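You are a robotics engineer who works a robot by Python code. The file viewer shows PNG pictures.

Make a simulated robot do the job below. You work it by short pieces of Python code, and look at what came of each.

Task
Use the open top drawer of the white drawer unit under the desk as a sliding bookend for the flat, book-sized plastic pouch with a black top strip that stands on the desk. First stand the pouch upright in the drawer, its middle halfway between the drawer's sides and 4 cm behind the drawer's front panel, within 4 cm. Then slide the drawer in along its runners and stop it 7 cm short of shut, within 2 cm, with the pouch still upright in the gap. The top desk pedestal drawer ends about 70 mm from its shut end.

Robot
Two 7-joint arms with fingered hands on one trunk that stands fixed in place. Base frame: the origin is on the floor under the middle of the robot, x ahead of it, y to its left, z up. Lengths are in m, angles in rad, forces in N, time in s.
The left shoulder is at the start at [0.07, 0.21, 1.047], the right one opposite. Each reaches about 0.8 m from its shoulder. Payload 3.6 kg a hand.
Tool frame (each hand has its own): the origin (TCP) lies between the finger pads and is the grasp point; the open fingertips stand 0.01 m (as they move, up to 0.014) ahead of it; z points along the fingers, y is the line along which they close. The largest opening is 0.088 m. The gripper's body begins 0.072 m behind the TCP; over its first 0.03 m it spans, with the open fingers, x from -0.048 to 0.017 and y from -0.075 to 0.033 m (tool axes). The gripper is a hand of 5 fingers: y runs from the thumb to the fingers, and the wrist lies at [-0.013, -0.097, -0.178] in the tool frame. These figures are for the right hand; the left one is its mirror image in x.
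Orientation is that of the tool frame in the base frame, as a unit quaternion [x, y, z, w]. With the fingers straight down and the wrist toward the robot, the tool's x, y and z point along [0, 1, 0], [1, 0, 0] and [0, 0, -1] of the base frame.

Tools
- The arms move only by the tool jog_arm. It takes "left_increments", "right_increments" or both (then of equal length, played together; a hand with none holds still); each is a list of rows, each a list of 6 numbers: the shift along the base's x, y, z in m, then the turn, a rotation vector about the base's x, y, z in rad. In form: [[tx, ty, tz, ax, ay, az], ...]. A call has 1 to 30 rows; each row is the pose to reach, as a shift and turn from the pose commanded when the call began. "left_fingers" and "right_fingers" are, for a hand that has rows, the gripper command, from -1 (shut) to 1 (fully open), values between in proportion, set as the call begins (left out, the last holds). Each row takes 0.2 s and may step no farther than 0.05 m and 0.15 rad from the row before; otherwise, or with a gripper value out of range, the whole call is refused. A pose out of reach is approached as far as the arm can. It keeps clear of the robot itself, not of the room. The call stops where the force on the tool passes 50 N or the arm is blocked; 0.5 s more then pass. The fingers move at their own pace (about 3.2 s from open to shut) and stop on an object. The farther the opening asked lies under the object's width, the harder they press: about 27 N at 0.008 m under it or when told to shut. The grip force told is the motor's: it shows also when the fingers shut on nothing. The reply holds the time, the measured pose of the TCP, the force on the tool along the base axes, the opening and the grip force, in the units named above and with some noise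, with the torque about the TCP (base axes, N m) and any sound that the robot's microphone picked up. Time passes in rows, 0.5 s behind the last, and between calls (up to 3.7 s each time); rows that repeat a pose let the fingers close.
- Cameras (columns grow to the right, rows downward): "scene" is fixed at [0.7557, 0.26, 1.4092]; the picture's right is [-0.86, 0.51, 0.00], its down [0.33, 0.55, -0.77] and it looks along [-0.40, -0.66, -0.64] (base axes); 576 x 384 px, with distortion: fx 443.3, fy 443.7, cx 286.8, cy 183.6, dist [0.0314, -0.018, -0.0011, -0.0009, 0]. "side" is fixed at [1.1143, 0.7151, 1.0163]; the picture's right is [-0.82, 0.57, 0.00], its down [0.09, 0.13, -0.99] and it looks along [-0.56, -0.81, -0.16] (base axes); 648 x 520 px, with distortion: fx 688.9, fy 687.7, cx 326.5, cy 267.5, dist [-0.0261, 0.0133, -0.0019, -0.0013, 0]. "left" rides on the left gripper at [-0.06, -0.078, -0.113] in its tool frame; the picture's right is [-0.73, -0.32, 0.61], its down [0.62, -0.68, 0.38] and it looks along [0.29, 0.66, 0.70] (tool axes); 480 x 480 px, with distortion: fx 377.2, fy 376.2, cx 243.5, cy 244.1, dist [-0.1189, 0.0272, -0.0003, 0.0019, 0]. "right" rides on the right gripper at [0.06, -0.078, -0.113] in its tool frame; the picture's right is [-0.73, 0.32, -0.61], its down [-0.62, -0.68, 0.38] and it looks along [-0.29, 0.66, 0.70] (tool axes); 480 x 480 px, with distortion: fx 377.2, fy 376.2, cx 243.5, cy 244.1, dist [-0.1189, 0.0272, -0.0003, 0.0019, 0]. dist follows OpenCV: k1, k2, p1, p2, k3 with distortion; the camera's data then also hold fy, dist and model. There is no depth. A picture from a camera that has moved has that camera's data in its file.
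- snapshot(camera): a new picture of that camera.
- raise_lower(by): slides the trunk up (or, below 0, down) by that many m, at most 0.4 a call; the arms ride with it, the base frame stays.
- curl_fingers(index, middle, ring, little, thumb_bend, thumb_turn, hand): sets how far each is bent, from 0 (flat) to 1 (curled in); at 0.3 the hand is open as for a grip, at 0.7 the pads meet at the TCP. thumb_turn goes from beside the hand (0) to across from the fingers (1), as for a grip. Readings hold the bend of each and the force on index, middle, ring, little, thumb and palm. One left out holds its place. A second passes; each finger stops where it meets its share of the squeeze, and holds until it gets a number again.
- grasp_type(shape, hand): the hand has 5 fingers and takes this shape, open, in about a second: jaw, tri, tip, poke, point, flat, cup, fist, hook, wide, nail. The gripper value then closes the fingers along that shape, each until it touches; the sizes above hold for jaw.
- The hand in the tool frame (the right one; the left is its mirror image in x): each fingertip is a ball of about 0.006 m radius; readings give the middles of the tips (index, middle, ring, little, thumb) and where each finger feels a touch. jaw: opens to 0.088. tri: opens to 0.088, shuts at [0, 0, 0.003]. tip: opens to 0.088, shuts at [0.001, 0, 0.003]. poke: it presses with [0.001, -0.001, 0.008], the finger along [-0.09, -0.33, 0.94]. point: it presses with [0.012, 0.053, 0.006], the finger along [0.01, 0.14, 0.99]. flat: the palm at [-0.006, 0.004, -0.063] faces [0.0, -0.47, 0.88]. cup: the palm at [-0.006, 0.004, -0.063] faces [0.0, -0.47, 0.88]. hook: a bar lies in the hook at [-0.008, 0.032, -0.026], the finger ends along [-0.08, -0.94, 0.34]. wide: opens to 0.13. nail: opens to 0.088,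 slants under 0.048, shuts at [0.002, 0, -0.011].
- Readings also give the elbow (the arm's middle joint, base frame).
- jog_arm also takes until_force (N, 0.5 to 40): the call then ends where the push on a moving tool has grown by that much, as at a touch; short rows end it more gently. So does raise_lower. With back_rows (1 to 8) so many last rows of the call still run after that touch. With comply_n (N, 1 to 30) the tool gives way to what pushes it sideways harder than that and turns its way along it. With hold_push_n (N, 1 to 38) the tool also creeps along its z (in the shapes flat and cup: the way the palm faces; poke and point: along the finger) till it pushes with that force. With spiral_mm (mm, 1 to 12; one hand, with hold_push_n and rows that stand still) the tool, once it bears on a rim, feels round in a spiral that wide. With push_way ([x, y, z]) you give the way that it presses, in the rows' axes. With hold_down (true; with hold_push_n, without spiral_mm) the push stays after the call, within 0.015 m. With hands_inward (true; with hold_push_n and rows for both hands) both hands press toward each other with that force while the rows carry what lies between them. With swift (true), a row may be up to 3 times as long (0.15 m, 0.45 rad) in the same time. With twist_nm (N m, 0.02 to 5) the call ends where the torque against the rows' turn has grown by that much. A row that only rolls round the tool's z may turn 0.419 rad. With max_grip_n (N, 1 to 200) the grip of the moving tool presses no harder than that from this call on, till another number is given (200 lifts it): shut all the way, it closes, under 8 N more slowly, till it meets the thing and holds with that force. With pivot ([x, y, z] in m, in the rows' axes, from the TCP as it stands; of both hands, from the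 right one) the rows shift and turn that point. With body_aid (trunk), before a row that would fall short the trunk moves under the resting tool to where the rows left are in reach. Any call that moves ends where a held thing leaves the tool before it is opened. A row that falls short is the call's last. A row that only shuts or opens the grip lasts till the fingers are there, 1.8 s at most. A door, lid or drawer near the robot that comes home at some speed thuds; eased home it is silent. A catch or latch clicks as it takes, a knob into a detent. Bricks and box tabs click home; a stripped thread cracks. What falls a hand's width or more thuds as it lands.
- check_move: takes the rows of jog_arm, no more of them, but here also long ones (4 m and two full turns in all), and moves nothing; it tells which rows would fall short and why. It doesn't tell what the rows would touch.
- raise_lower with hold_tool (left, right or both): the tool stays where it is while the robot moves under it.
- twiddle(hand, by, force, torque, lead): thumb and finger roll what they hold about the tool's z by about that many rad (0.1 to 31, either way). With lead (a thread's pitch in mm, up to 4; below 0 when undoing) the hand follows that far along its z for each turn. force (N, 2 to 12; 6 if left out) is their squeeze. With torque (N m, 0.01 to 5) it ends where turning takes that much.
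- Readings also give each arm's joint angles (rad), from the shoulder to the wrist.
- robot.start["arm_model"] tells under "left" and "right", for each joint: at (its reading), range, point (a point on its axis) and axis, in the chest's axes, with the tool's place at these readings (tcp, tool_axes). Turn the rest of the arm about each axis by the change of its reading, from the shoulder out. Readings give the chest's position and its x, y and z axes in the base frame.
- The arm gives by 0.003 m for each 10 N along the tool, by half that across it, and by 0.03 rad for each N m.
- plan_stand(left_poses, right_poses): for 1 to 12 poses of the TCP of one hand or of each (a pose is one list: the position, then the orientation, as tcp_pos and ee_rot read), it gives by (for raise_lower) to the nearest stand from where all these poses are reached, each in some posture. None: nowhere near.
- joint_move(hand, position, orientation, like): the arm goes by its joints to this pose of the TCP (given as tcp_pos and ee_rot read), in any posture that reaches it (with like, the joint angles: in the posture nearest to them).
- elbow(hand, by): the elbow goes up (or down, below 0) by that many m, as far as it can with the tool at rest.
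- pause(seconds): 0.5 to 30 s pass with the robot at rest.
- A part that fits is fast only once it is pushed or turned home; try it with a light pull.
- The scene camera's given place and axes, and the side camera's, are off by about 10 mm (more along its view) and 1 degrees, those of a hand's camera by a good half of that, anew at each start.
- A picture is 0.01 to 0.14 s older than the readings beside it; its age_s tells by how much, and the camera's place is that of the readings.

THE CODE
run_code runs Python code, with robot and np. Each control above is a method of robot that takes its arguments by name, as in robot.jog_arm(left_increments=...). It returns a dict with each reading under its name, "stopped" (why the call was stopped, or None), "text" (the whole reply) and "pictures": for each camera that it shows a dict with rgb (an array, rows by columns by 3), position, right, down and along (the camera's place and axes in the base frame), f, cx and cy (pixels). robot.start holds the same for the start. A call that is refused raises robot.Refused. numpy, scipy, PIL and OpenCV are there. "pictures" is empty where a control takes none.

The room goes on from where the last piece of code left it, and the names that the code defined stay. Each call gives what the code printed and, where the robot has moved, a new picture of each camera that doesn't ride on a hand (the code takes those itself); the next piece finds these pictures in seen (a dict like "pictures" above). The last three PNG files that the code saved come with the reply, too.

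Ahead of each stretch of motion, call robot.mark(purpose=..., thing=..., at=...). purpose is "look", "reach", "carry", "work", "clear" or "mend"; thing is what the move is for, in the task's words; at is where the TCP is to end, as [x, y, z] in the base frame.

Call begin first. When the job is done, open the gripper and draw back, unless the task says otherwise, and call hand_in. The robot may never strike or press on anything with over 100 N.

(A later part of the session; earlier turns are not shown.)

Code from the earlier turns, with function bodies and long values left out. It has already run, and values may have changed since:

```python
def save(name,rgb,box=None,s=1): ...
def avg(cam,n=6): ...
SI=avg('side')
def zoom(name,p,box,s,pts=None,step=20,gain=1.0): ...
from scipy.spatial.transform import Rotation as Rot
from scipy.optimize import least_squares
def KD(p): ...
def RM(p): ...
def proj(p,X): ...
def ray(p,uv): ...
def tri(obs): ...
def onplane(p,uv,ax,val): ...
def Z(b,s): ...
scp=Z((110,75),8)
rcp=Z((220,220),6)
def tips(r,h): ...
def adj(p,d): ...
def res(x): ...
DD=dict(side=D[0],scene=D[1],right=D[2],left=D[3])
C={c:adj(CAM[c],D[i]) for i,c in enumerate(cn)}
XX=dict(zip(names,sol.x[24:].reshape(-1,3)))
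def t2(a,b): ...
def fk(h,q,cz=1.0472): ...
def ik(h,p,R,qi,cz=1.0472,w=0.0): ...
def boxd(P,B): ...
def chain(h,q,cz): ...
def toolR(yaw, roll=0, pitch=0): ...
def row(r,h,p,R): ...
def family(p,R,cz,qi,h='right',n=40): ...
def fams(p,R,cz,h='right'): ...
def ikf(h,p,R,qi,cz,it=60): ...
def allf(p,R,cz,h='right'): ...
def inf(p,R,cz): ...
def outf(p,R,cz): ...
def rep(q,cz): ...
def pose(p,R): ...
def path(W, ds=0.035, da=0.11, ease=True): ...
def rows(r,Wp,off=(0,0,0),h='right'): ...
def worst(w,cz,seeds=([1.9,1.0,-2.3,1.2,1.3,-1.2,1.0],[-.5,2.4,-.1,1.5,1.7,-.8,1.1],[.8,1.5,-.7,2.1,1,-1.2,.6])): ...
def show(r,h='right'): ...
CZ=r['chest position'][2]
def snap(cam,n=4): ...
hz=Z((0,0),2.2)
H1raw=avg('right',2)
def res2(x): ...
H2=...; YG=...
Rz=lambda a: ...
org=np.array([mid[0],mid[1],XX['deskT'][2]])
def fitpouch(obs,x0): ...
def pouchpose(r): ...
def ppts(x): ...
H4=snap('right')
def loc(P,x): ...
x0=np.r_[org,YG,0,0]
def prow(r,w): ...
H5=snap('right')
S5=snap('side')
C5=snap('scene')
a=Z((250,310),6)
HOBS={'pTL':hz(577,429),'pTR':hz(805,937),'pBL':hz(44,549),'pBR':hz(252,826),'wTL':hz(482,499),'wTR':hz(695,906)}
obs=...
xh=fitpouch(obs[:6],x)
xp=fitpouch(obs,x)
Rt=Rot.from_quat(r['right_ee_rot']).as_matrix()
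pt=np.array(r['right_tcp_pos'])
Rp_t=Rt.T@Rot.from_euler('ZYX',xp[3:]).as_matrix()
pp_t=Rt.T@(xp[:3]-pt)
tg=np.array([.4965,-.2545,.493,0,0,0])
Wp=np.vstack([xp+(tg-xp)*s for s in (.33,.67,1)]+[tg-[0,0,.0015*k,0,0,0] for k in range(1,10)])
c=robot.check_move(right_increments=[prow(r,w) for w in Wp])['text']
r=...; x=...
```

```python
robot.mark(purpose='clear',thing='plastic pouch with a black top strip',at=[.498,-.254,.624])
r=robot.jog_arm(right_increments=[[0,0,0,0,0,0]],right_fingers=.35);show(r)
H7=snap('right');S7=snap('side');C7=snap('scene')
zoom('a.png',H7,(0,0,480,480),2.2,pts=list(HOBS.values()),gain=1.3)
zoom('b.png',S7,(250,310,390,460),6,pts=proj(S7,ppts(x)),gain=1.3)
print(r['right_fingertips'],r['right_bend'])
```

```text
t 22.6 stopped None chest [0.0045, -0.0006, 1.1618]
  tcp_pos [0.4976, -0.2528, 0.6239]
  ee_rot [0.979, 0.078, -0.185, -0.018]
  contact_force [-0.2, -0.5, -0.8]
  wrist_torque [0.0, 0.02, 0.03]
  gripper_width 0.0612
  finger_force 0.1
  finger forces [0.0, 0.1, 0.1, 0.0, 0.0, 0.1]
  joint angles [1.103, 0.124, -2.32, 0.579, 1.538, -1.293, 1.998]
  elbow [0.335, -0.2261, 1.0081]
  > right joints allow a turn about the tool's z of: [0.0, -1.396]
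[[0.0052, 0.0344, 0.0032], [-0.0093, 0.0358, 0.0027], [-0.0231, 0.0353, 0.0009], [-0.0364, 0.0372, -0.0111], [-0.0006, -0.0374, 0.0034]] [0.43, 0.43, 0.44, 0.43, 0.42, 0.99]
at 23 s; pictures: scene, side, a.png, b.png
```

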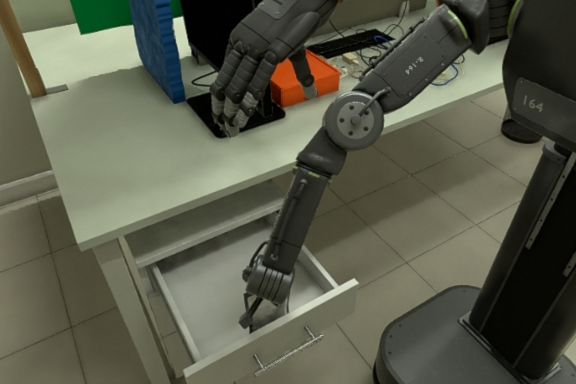

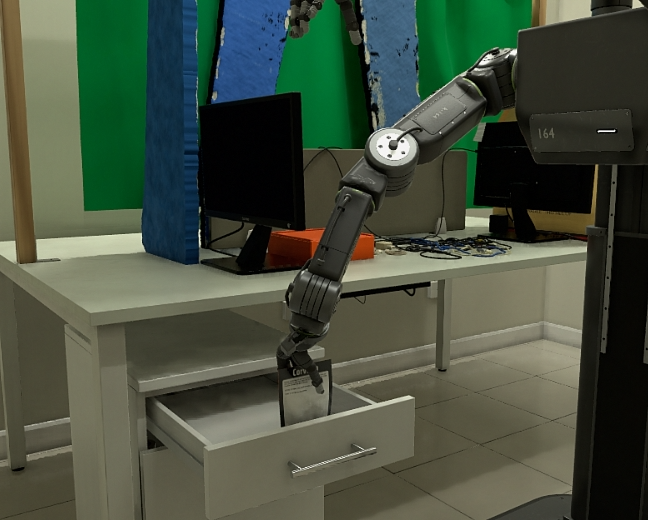

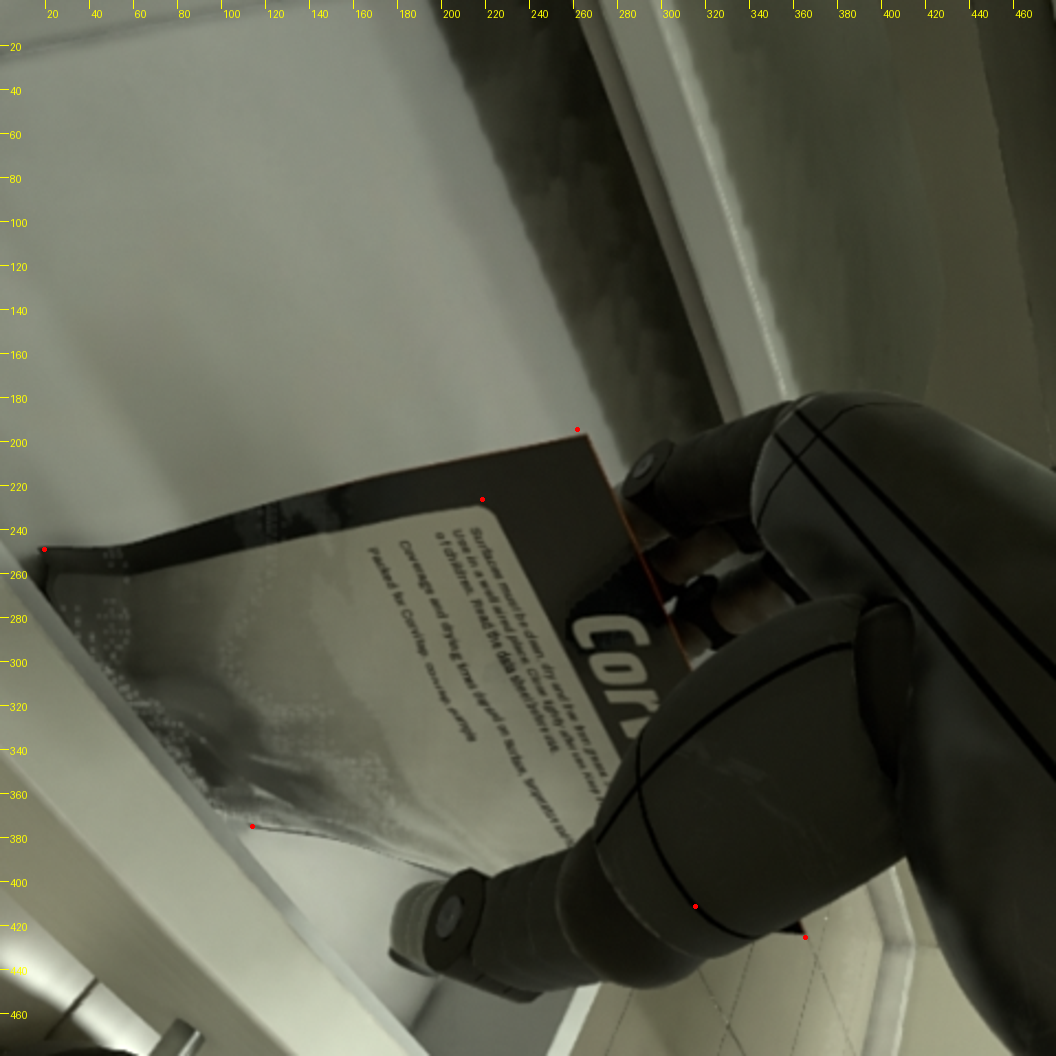

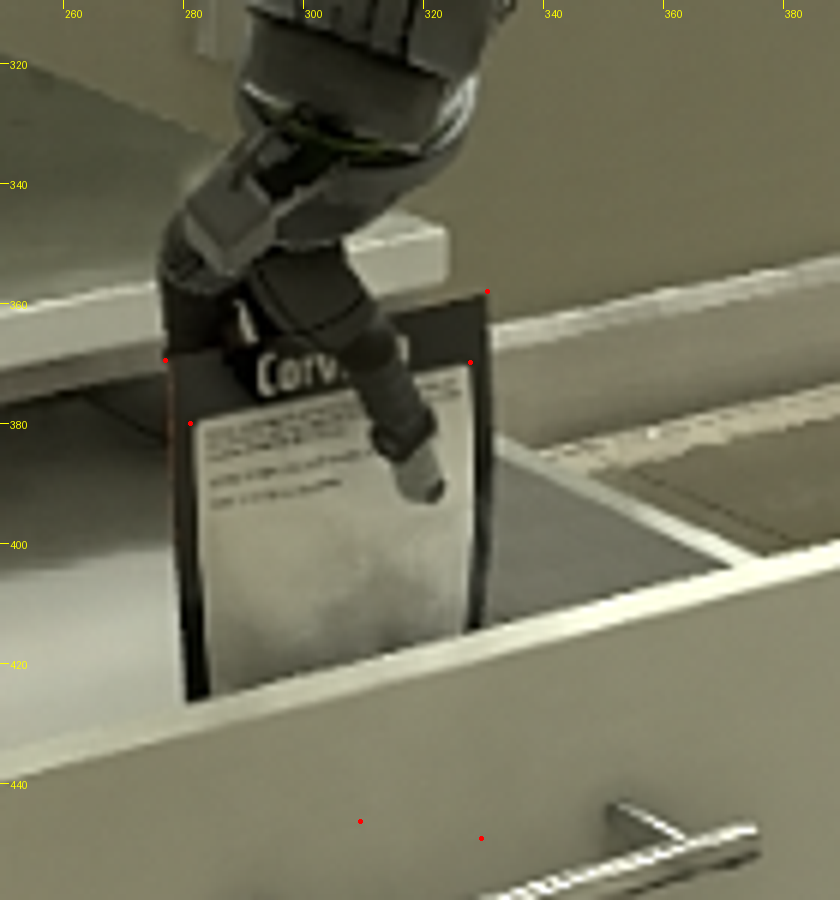

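```python
def wof(r):
    R=Rot.from_quat(r['right_ee_rot']).as_matrix()
    s=least_squares(lambda a:Rot.from_matrix(toolR(*a)@R.T).as_rotvec(),[.1,-.2,0]);return np.r_[r['right_tcp_pos'],s.x]
w0=wof(r);print(w0)
PO=[.03,.05,.12]
Wp=path([w0,[w0[0],w0[1]+.001,.668,w0[3],w0[4]+.08,w0[5]],[.5,-.225,.697,.12,-.2,.1],[.501,-.165,.692,.08,-.1,.12],[.503,-.10,.65,.04,.02,.12],[.504,-.078,.596,*PO]],ds=.025)
print(Wp.round(3))
ext=[[.504,y,.596,*PO] for y in np.linspace(-.1,-.34,7)]
print(robot.check_move(right_increments=rows(r,np.vstack([Wp,ext])))['text'])
for w in list(Wp[::3])+ext[::2]: print(np.round(w,3),worst(np.array(w),CZ,seeds=([1.1,.1,-2.3,.6,1.5,-1.2,2.2],)))
```

```text
[ 0.4976 -0.2528  0.6239  0.1718 -0.368   0.0688]
[[ 0.498 -0.253  0.632  0.172 -0.355  0.069]
 [ 0.498 -0.253  0.649  0.172 -0.327  0.069]
 [ 0.498 -0.251  0.671  0.171 -0.282  0.069]
 [ 0.499 -0.237  0.692  0.139 -0.229  0.089]
 [ 0.5   -0.217  0.697  0.112 -0.182  0.105]
 [ 0.501 -0.193  0.695  0.096 -0.143  0.115]
 [ 0.501 -0.169  0.693  0.082 -0.107  0.12 ]
 [ 0.501 -0.147  0.687  0.068 -0.067  0.12 ]
 [ 0.502 -0.125  0.674  0.055 -0.026  0.12 ]
 [ 0.503 -0.107  0.658  0.044  0.008  0.12 ]
 [ 0.503 -0.094  0.642  0.037  0.028  0.12 ]
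 [ 0.504 -0.085  0.621  0.032  0.043  0.12 ]
 [ 0.504 -0.08   0.604  0.03   0.049  0.12 ]
 [ 0.504 -0.078  0.596  0.03   0.05   0.12 ]]
every row is in reach
right fingertips at the last pose, as now bent (base frame): [[0.511, -0.375, 0.59], [0.497, -0.377, 0.589], [0.483, -0.376, 0.591], [0.469, -0.38, 0.601], [0.503, -0.304, 0.598]]
[ 0.498 -0.253  0.632  0.172 -0.355  0.069] hand 0.297 | n6 0.285..0.303 q1 1.2..1.1 q2 0.1..0.2
[ 0.499 -0.237  0.692  0.139 -0.229  0.089] hand 0.278 | n5 0.234..0.263 q1 1.4..1.3 q2 0.2..0.4
[ 0.501 -0.169  0.693  0.082 -0.107  0.12 ] hand 0.335 | n6 0.263..0.304 q1 1.5..1.3 q2 0.1..0.3
[ 0.503 -0.107  0.658  0.044  0.008  0.12 ] hand 0.402 | n7 0.313..0.344 q1 1.3..1.2 q2 -0.1..0.1
[ 0.504 -0.08   0.604  0.03   0.049  0.12 ] hand 0.445 | n12 0.360..0.371 q1 1.1..0.8 q2 -0.2..-0.1
[ 0.504 -0.1    0.596  0.03   0.05   0.12 ] hand 0.430 | n14 0.350..0.365 q1 1.1..0.8 q2 -0.1..-0.0
[ 0.504 -0.18   0.596  0.03   0.05   0.12 ] hand 0.360 | n14 0.277..0.319 q1 1.2..0.8 q2 0.1..0.2
[ 0.504 -0.26   0.596  0.03   0.05   0.12 ] hand 0.296 | n19 0.223..0.262 q1 1.2..0.6 q2 0.2..0.3
[ 0.504 -0.34   0.596  0.03   0.05   0.12 ] hand 0.242 | n52 0.186..0.294 q1 1.2..0.9 q2 0.4..-0.3
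at 23 s; pictures: scene, side
```

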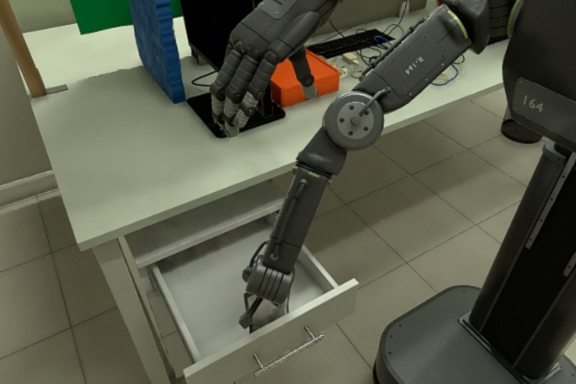

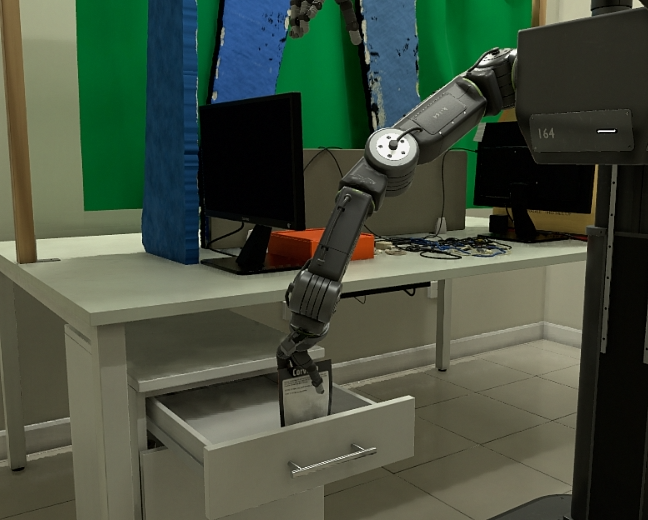

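```python
robot.mark(purpose='reach',thing='top drawer of the white drawer unit',at=[.504,-.078,.496])
r=robot.jog_arm(right_increments=rows(r,Wp),right_fingers=1);show(r)
if r['stopped'] is None and np.linalg.norm(np.array(r['right_tcp_pos'])-Wp[-1][:3])<.006:
    r=robot.raise_lower(by=.496-r['right_tcp_pos'][2]);show(r)
print(tips(r,'right'))
H8=snap('right');S8=snap('side');C8=snap('scene')
DP=np.array([XX[k] for k in ('fPo','fPi','fMo','fMi','fMb','hP','hM','postP','postM')])
zoom('a.png',H8,(0,0,480,480),2,pts=proj(H8,np.linspace(XX['hP'],XX['hM'],9)),gain=1.3)
zoom('b.png',S8,(190,320,440,520),5,pts=proj(S8,np.vstack([DP,tips(r,'right'),ppts(x)[:4]])),gain=1.3)
zoom('c.png',C8,(170,244,380,384),6,pts=proj(C8,np.vstack([DP,ppts(x)[:4]])),gain=1.3)
```

```text
t 26.1 stopped None chest [0.0033, 0.0003, 1.1618]
  tcp_pos [0.5028, -0.0785, 0.5968]
  ee_rot [0.998, 0.019, 0.024, -0.06]
  contact_force [0.5, 0.7, -0.4]
  wrist_torque [0.01, 0.05, 0.01]
  gripper_width 0.0824
  finger_force 0.1
  finger forces [0.0, 0.0, 0.0, 0.0, 0.1, 0.0]
  joint angles [0.972, -0.133, -2.119, 0.548, 1.183, -1.234, 2.609]
  elbow [0.3096, -0.1446, 0.9814]
  > right joints allow a turn about the tool's z of: [0.0, -2.269]
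t 27.9 stopped None chest [0.0029, 0.0002, 1.0616]
  tcp_pos [0.5053, -0.0787, 0.4974]
  ee_rot [0.998, 0.015, 0.026, -0.059]
  contact_force [-0.1, 0.2, 0.3]
  wrist_torque [-0.02, 0.02, 0.02]
  gripper_width 0.0824
  finger_force 0.1
  finger forces [0.1, 0.0, 0.0, 0.0, 0.1, 0.0]
  joint angles [0.974, -0.131, -2.117, 0.552, 1.183, -1.237, 2.615]
  elbow [0.31, -0.1432, 0.8766]
[[ 0.5116 -0.1267  0.4908]
 [ 0.4976 -0.1275  0.4885]
 [ 0.4837 -0.1298  0.4904]
 [ 0.47   -0.1288  0.5056]
 [ 0.5038 -0.0287  0.5021]]
at 28 s; pictures: scene, side, a.png, b.png, c.png
```

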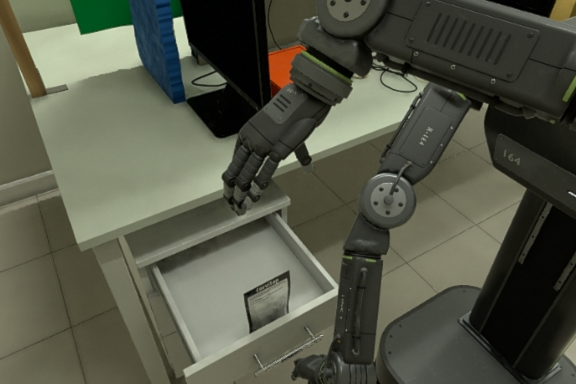

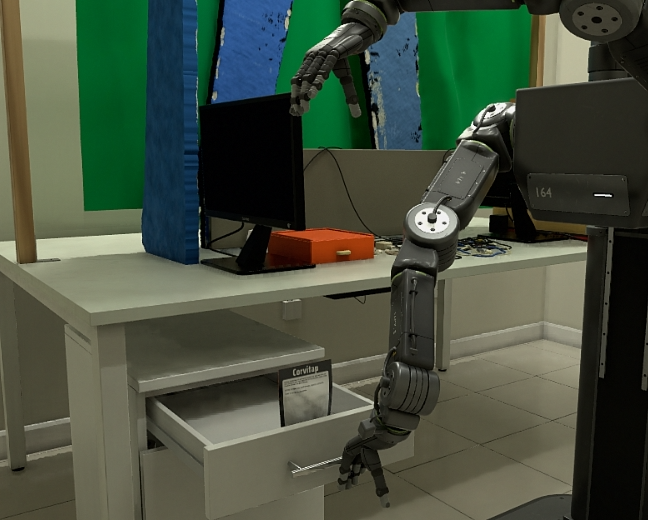

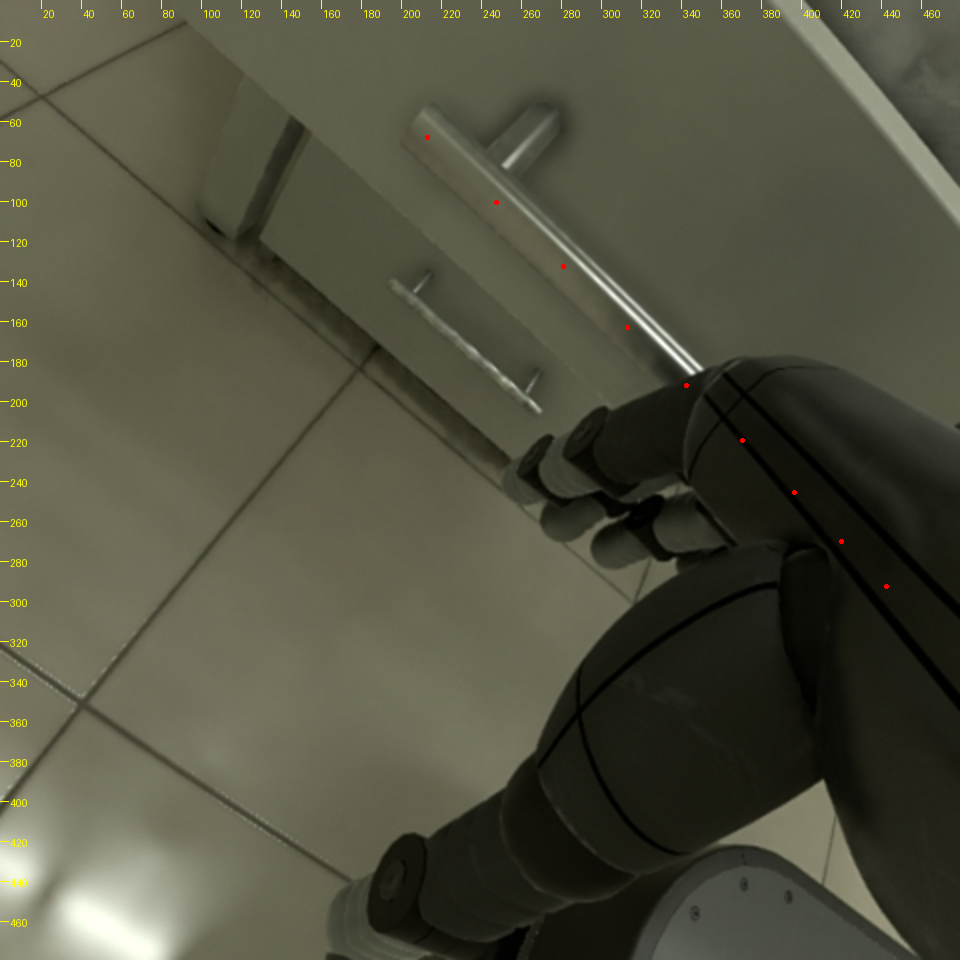

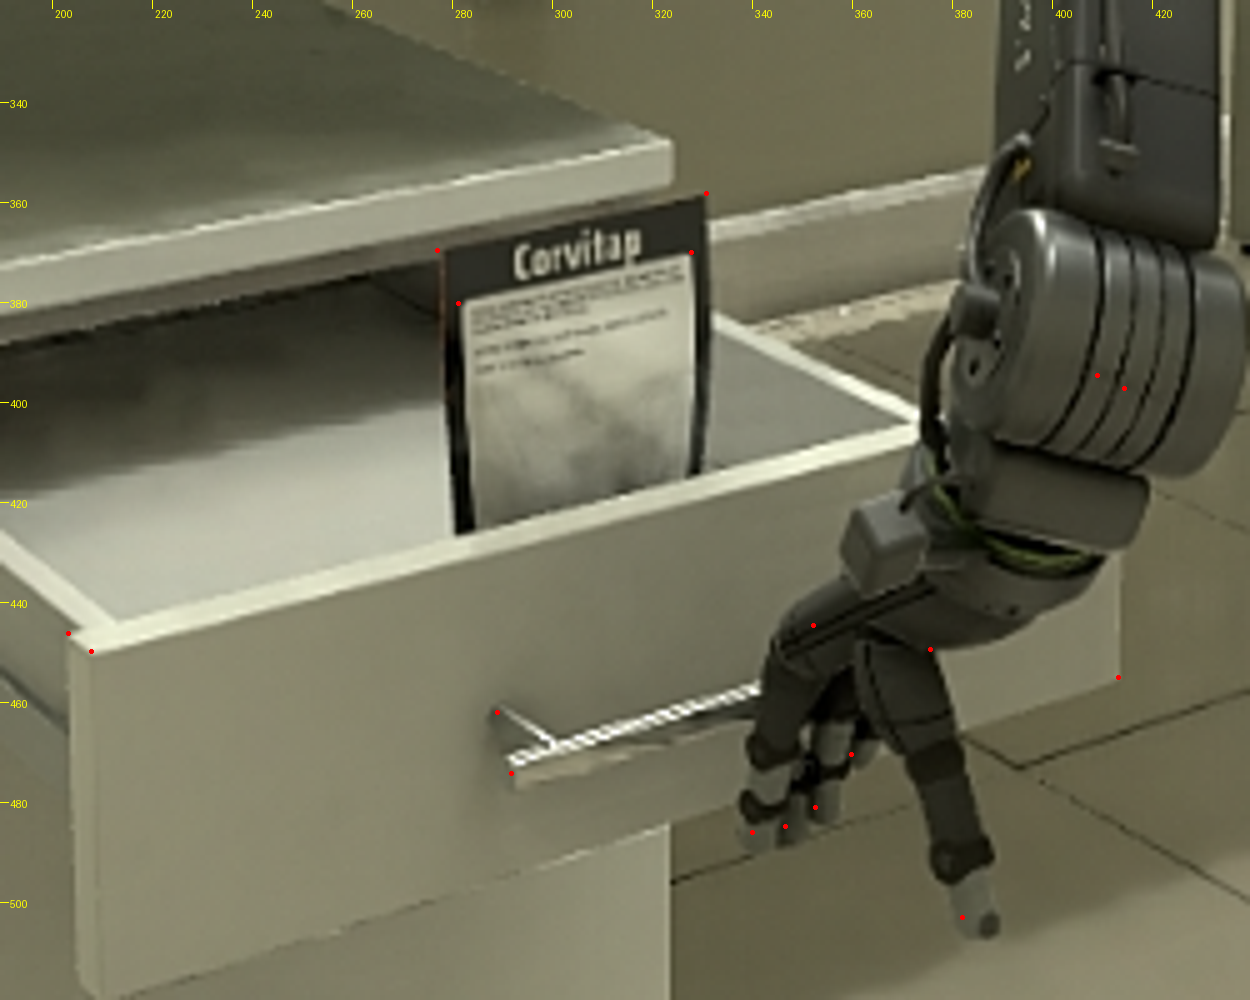

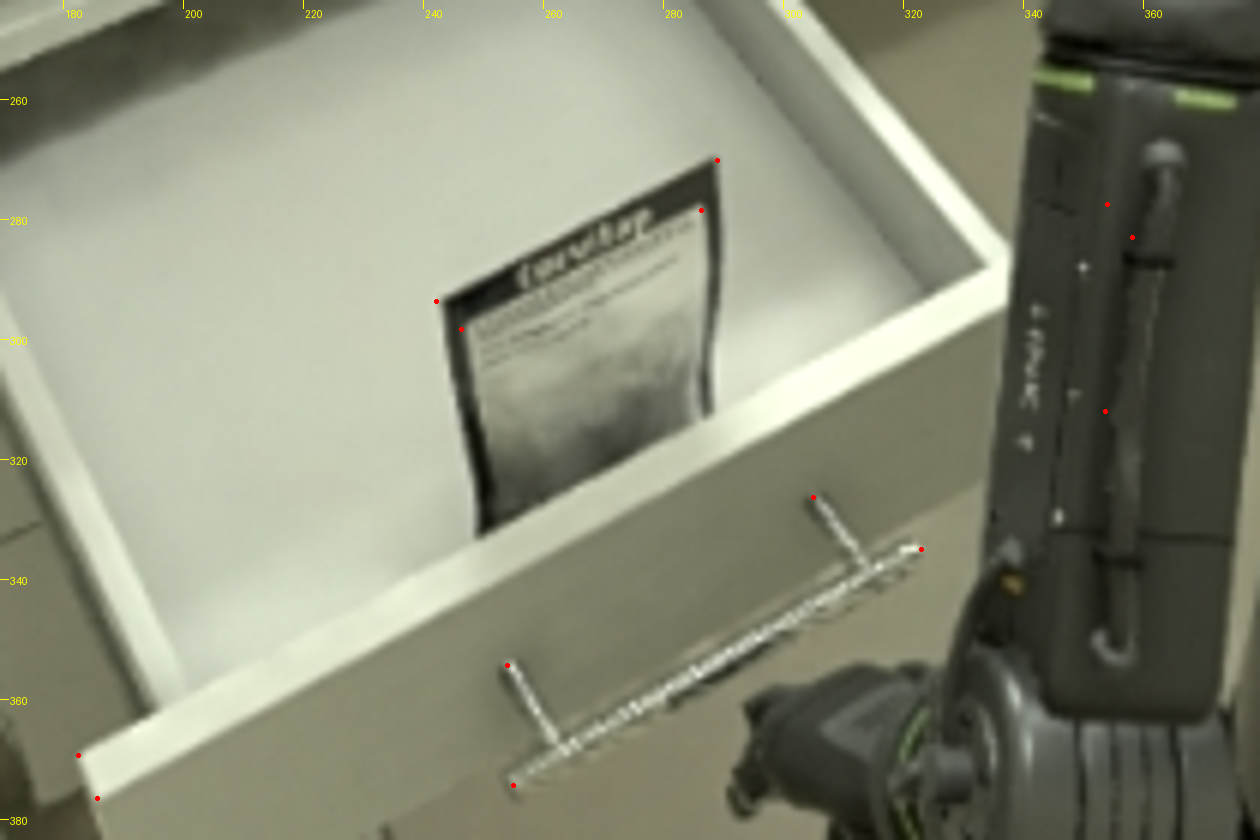

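```python
v=np.r_[[.004]*6,.006,.008,[.01]*19,.007,.005,.002];dist=-.329-r['right_tcp_pos'][1]
ys=np.cumsum(v)/v.sum()*dist
RW=[[0,float(y),0,0,0,0] for y in ys]
c=robot.check_move(right_increments=RW)['text'];print(c)
if c.startswith('every row'):
    robot.mark(purpose='work',thing='top drawer of the white drawer unit',at=[.505,-.329,.497])
    r=robot.jog_arm(right_increments=RW,until_force=22);show(r);print(r['right_fingertips'],r['right_bend'])
H9=snap('right');S9=snap('side',6);C9=snap('scene',6)
off=np.array([0,-.232,0])
zoom('a.png',H9,(0,0,480,480),2,pts=proj(H9,np.linspace(XX['hP'],XX['hM'],9)+off),gain=1.3)
zoom('b.png',S9,(120,290,380,490),5,pts=proj(S9,np.vstack([DP,ppts(x)[:4]])+off),gain=1.3)
zoom('c.png',C9,(110,170,330,340),6,pts=proj(C9,np.vstack([DP,ppts(x)[:4]])+off),gain=1.3)
```

```text
every row is in reach
right fingertips at the last pose, as now bent (base frame): [[0.511, -0.377, 0.489], [0.497, -0.377, 0.487], [0.483, -0.38, 0.489], [0.469, -0.379, 0.504], [0.502, -0.278, 0.501]]
t 38.8 stopped None chest [0.0022, -0.0008, 1.0599]
  tcp_pos [0.5044, -0.3273, 0.4957]
  ee_rot [0.998, 0.015, 0.025, -0.06]
  contact_force [0.5, 3.8, -0.6]
  wrist_torque [-0.13, 0.0, -0.04]
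  gripper_width 0.0825
  finger_force 0.1
  finger forces [0.0, 3.7, 0.0, 0.0, 0.1, 0.0]
  joint angles [1.033, 0.508, -2.035, 0.977, 0.983, -1.054, 2.522]
  elbow [0.3052, -0.3346, 0.9066]
  > right joints allow a turn about the tool's z of: [0.524, -1.571]
[[0.0046, 0.0486, 0.0012], [-0.0093, 0.0495, 0.0029], [-0.0233, 0.0508, -0.0002], [-0.0361, 0.0476, -0.0158], [0.0001, -0.0502, 0.0012]] [0.3, 0.3, 0.3, 0.3, 0.35, 0.97]
at 39 s; pictures: scene, side, a.png, b.png, c.png
```

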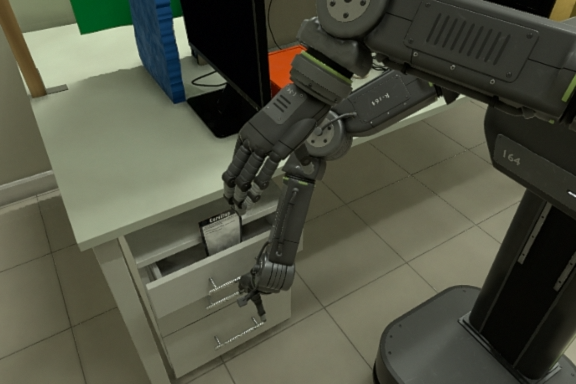

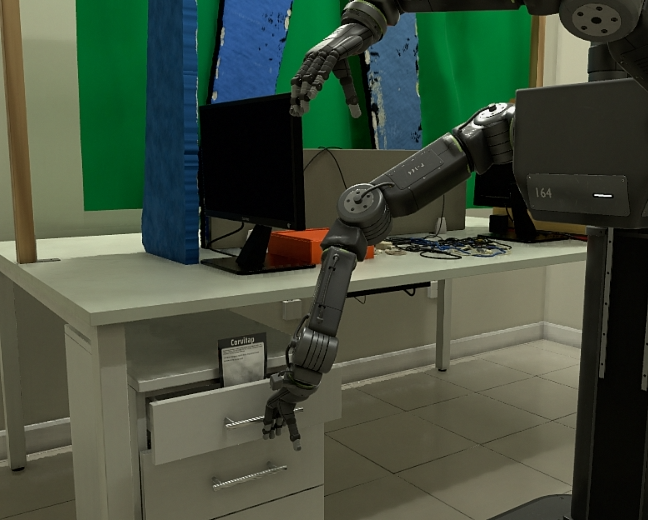

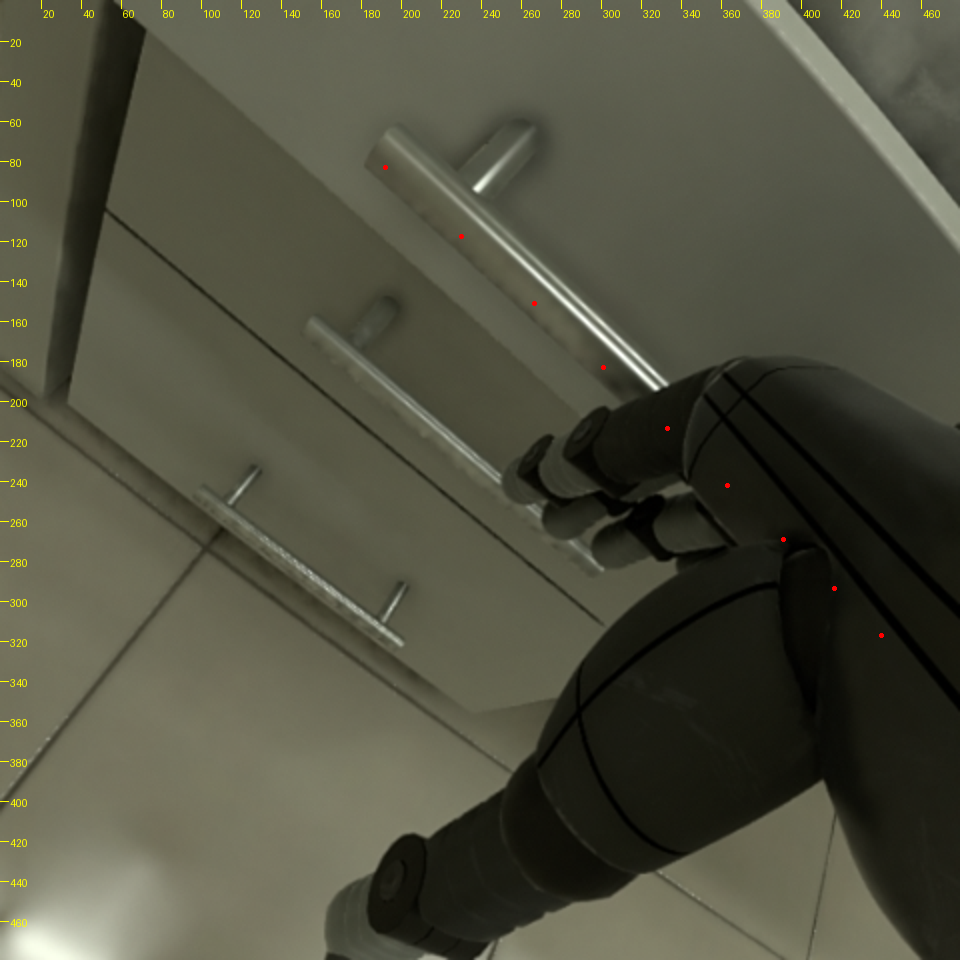

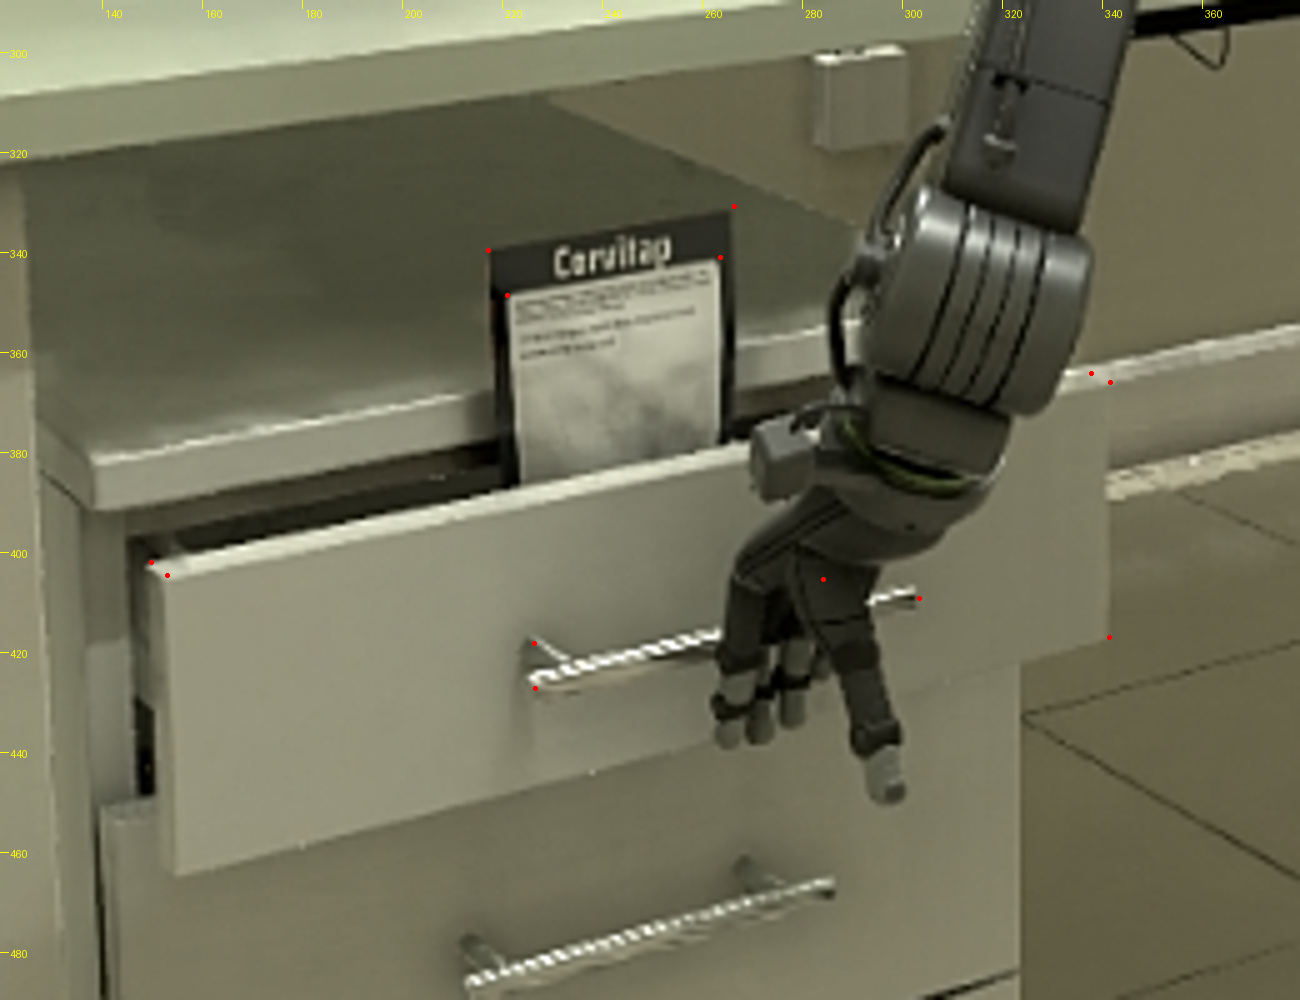

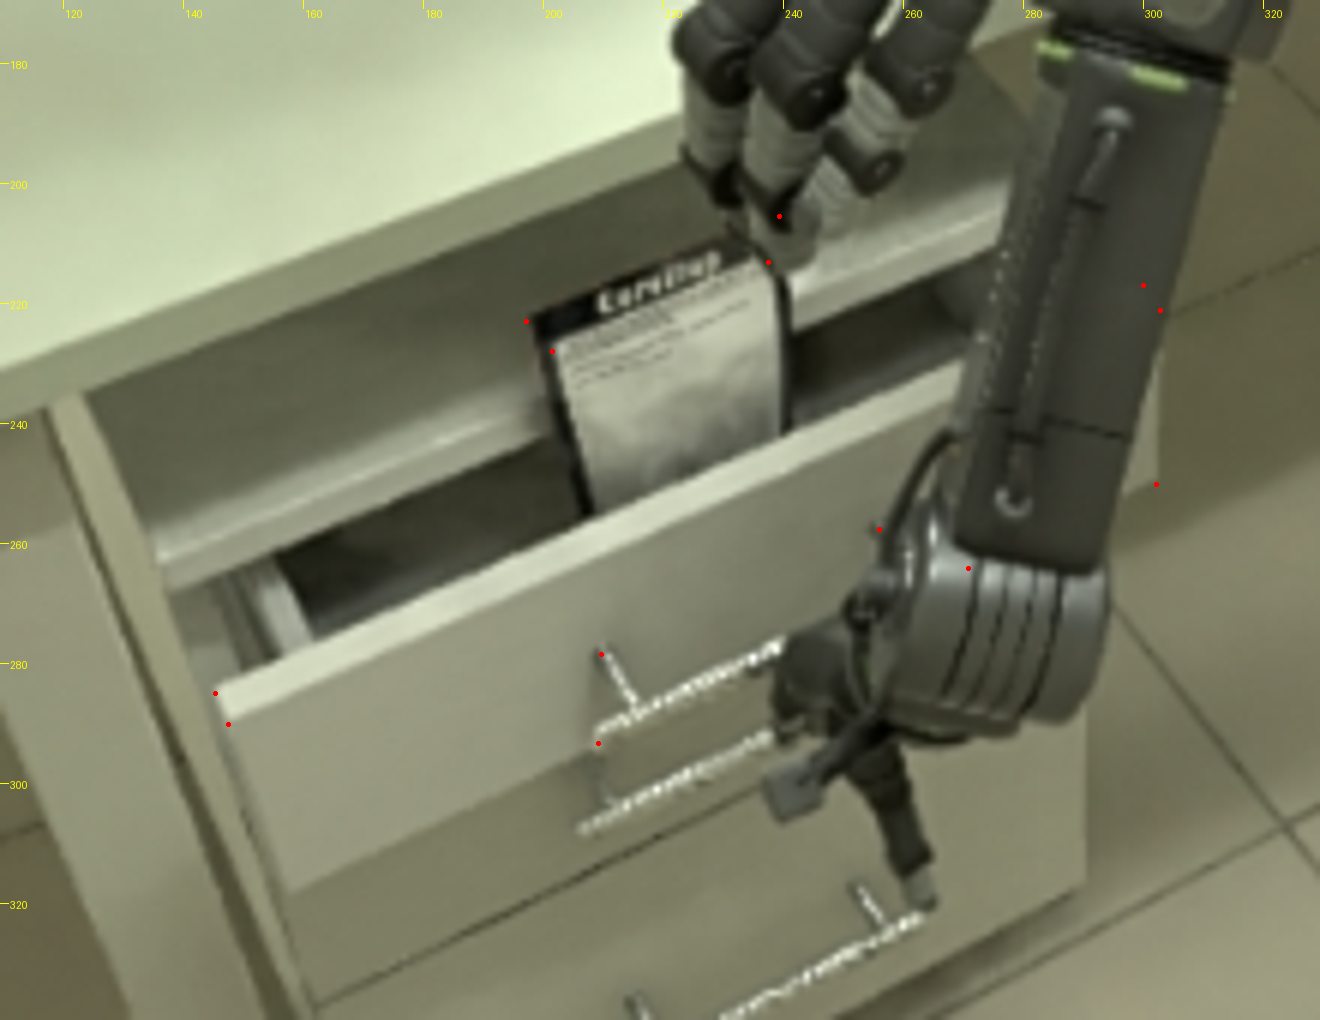

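```python
a=Z((120,290),5);b=Z((110,170),6);h2=Z((0,0),2)
t1=tri([(S9,a(532,686)),(C9,b(597,735)),(H9,h2(378,146))]);t2_=tri([(S9,a(470,988)),(C9,b(580,833)),(H9,h2(307,326))])
print('handle ends',t1,t2_,'opening',t1[1]-t2_[1])
f=tri([(S9,a(165,577)),(C9,b(228,720))]);print('panel corner',f,'opening',f[1]+.5025)
if abs(t1[1]-t2_[1]-.07)<.008:
    w0=wof(r);robot.mark(purpose='clear',thing='top drawer of the white drawer unit',at=[.495,-.21,.56])
    Wp=path([w0,[w0[0],w0[1]+.035,w0[2]+.004,*w0[3:]],[.495,-.21,.56,.1,.05,.14]],ds=.025)
    r=robot.jog_arm(right_increments=rows(r,Wp));show(r)
SA=snap('side',6);CA=snap('scene',6)
zoom('b.png',SA,(120,290,380,490),5,pts=proj(SA,np.vstack([DP,ppts(x)[:4]])+off),gain=1.3)
zoom('c.png',CA,(110,170,330,340),6,pts=proj(CA,np.vstack([DP,ppts(x)[:4]])+off),gain=1.3)
save('a.png',np.hstack([SI['rgb'],SA['rgb']]))
```

```text
handle ends [ 0.5819 -0.395   0.5181] [ 0.5809 -0.4596  0.3691] opening 0.0646044874608841
panel corner [ 0.7055 -0.4362  0.5723] opening 0.06631255976906364
t 41.7 stopped None chest [0.0029, -0.0011, 1.0613]
  tcp_pos [0.4952, -0.2123, 0.5595]
  ee_rot [0.996, 0.052, 0.021, -0.071]
  contact_force [-0.9, -1.0, -0.1]
  wrist_torque [0.0, 0.02, -0.01]
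  gripper_width 0.0821
  finger_force 0.0
  finger forces [0.0, 0.0, 0.1, 0.1, 0.0, 0.0]
  joint angles [1.161, 0.463, -2.007, 1.335, 0.953, -1.318, 2.688]
  elbow [0.3296, -0.3221, 0.9405]
  > right joints allow a turn about the tool's z of: [1.222, -3.665]
at 42 s; pictures: scene, side, b.png, c.png, a.png
```

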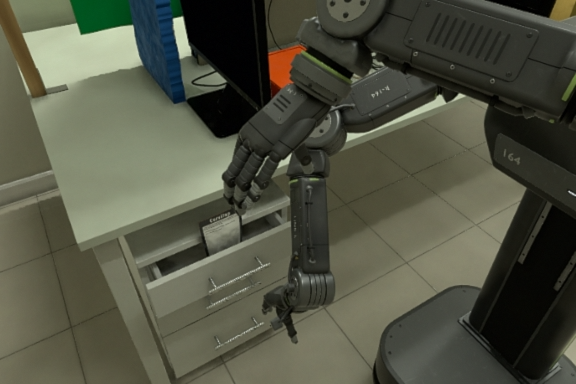

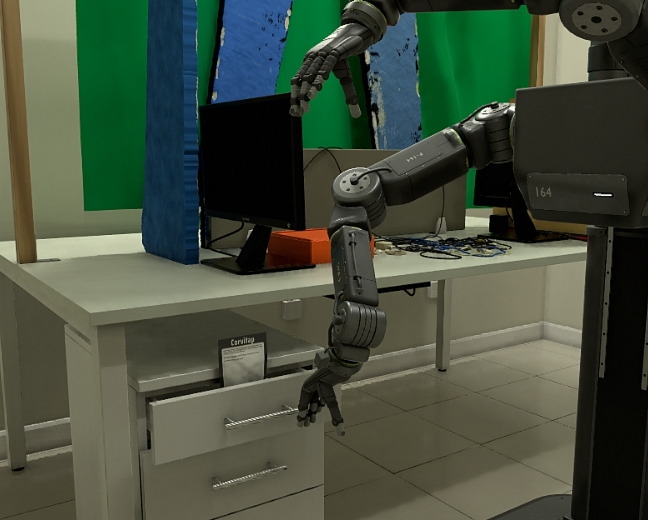

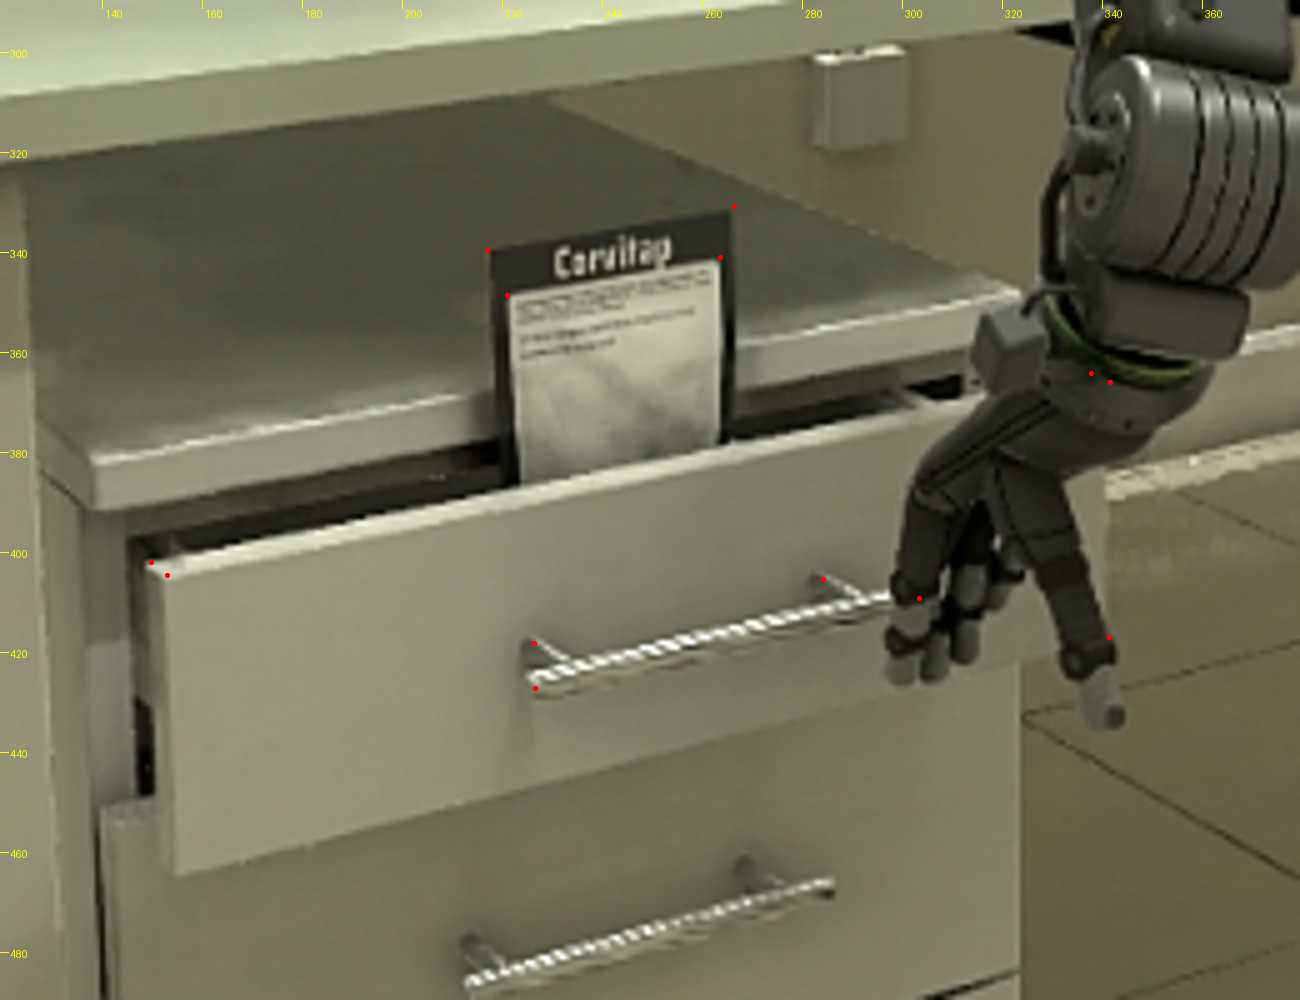

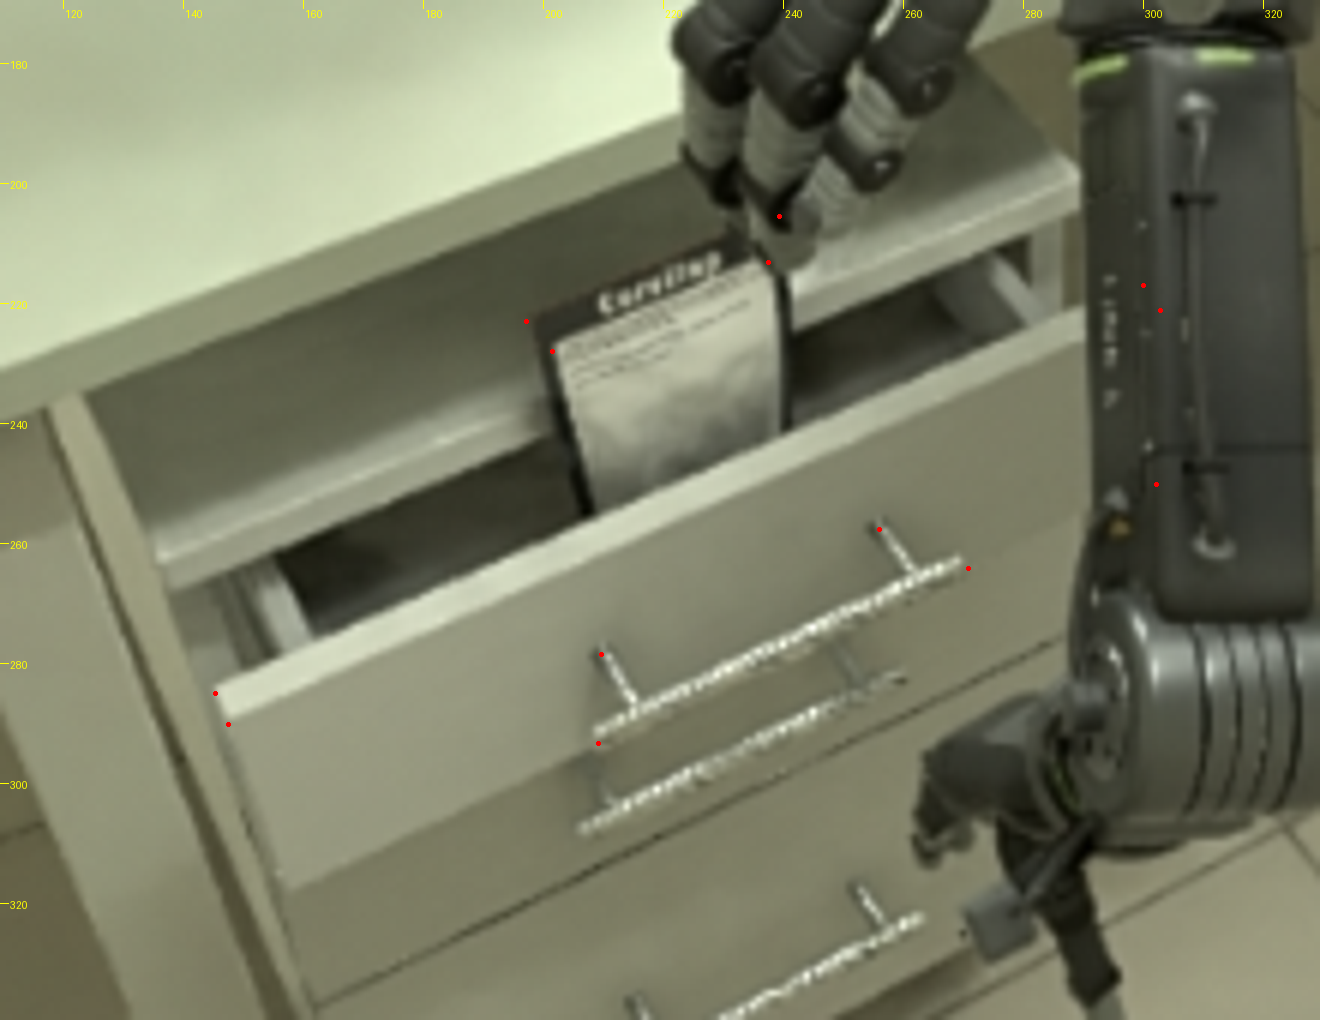

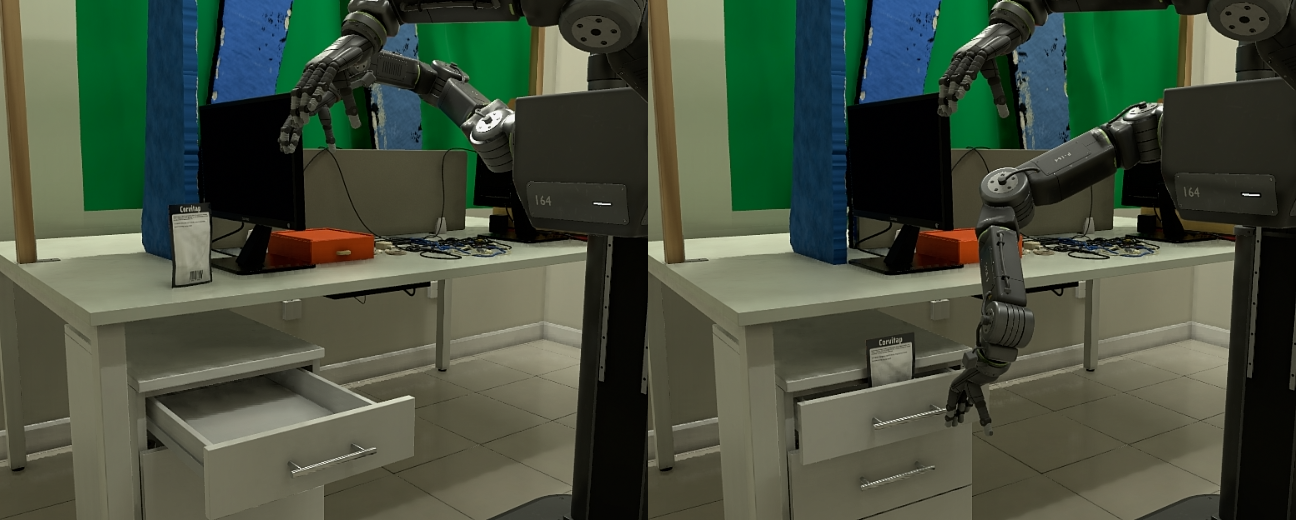

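Request:
hand_in()

```text
Handed in.
```

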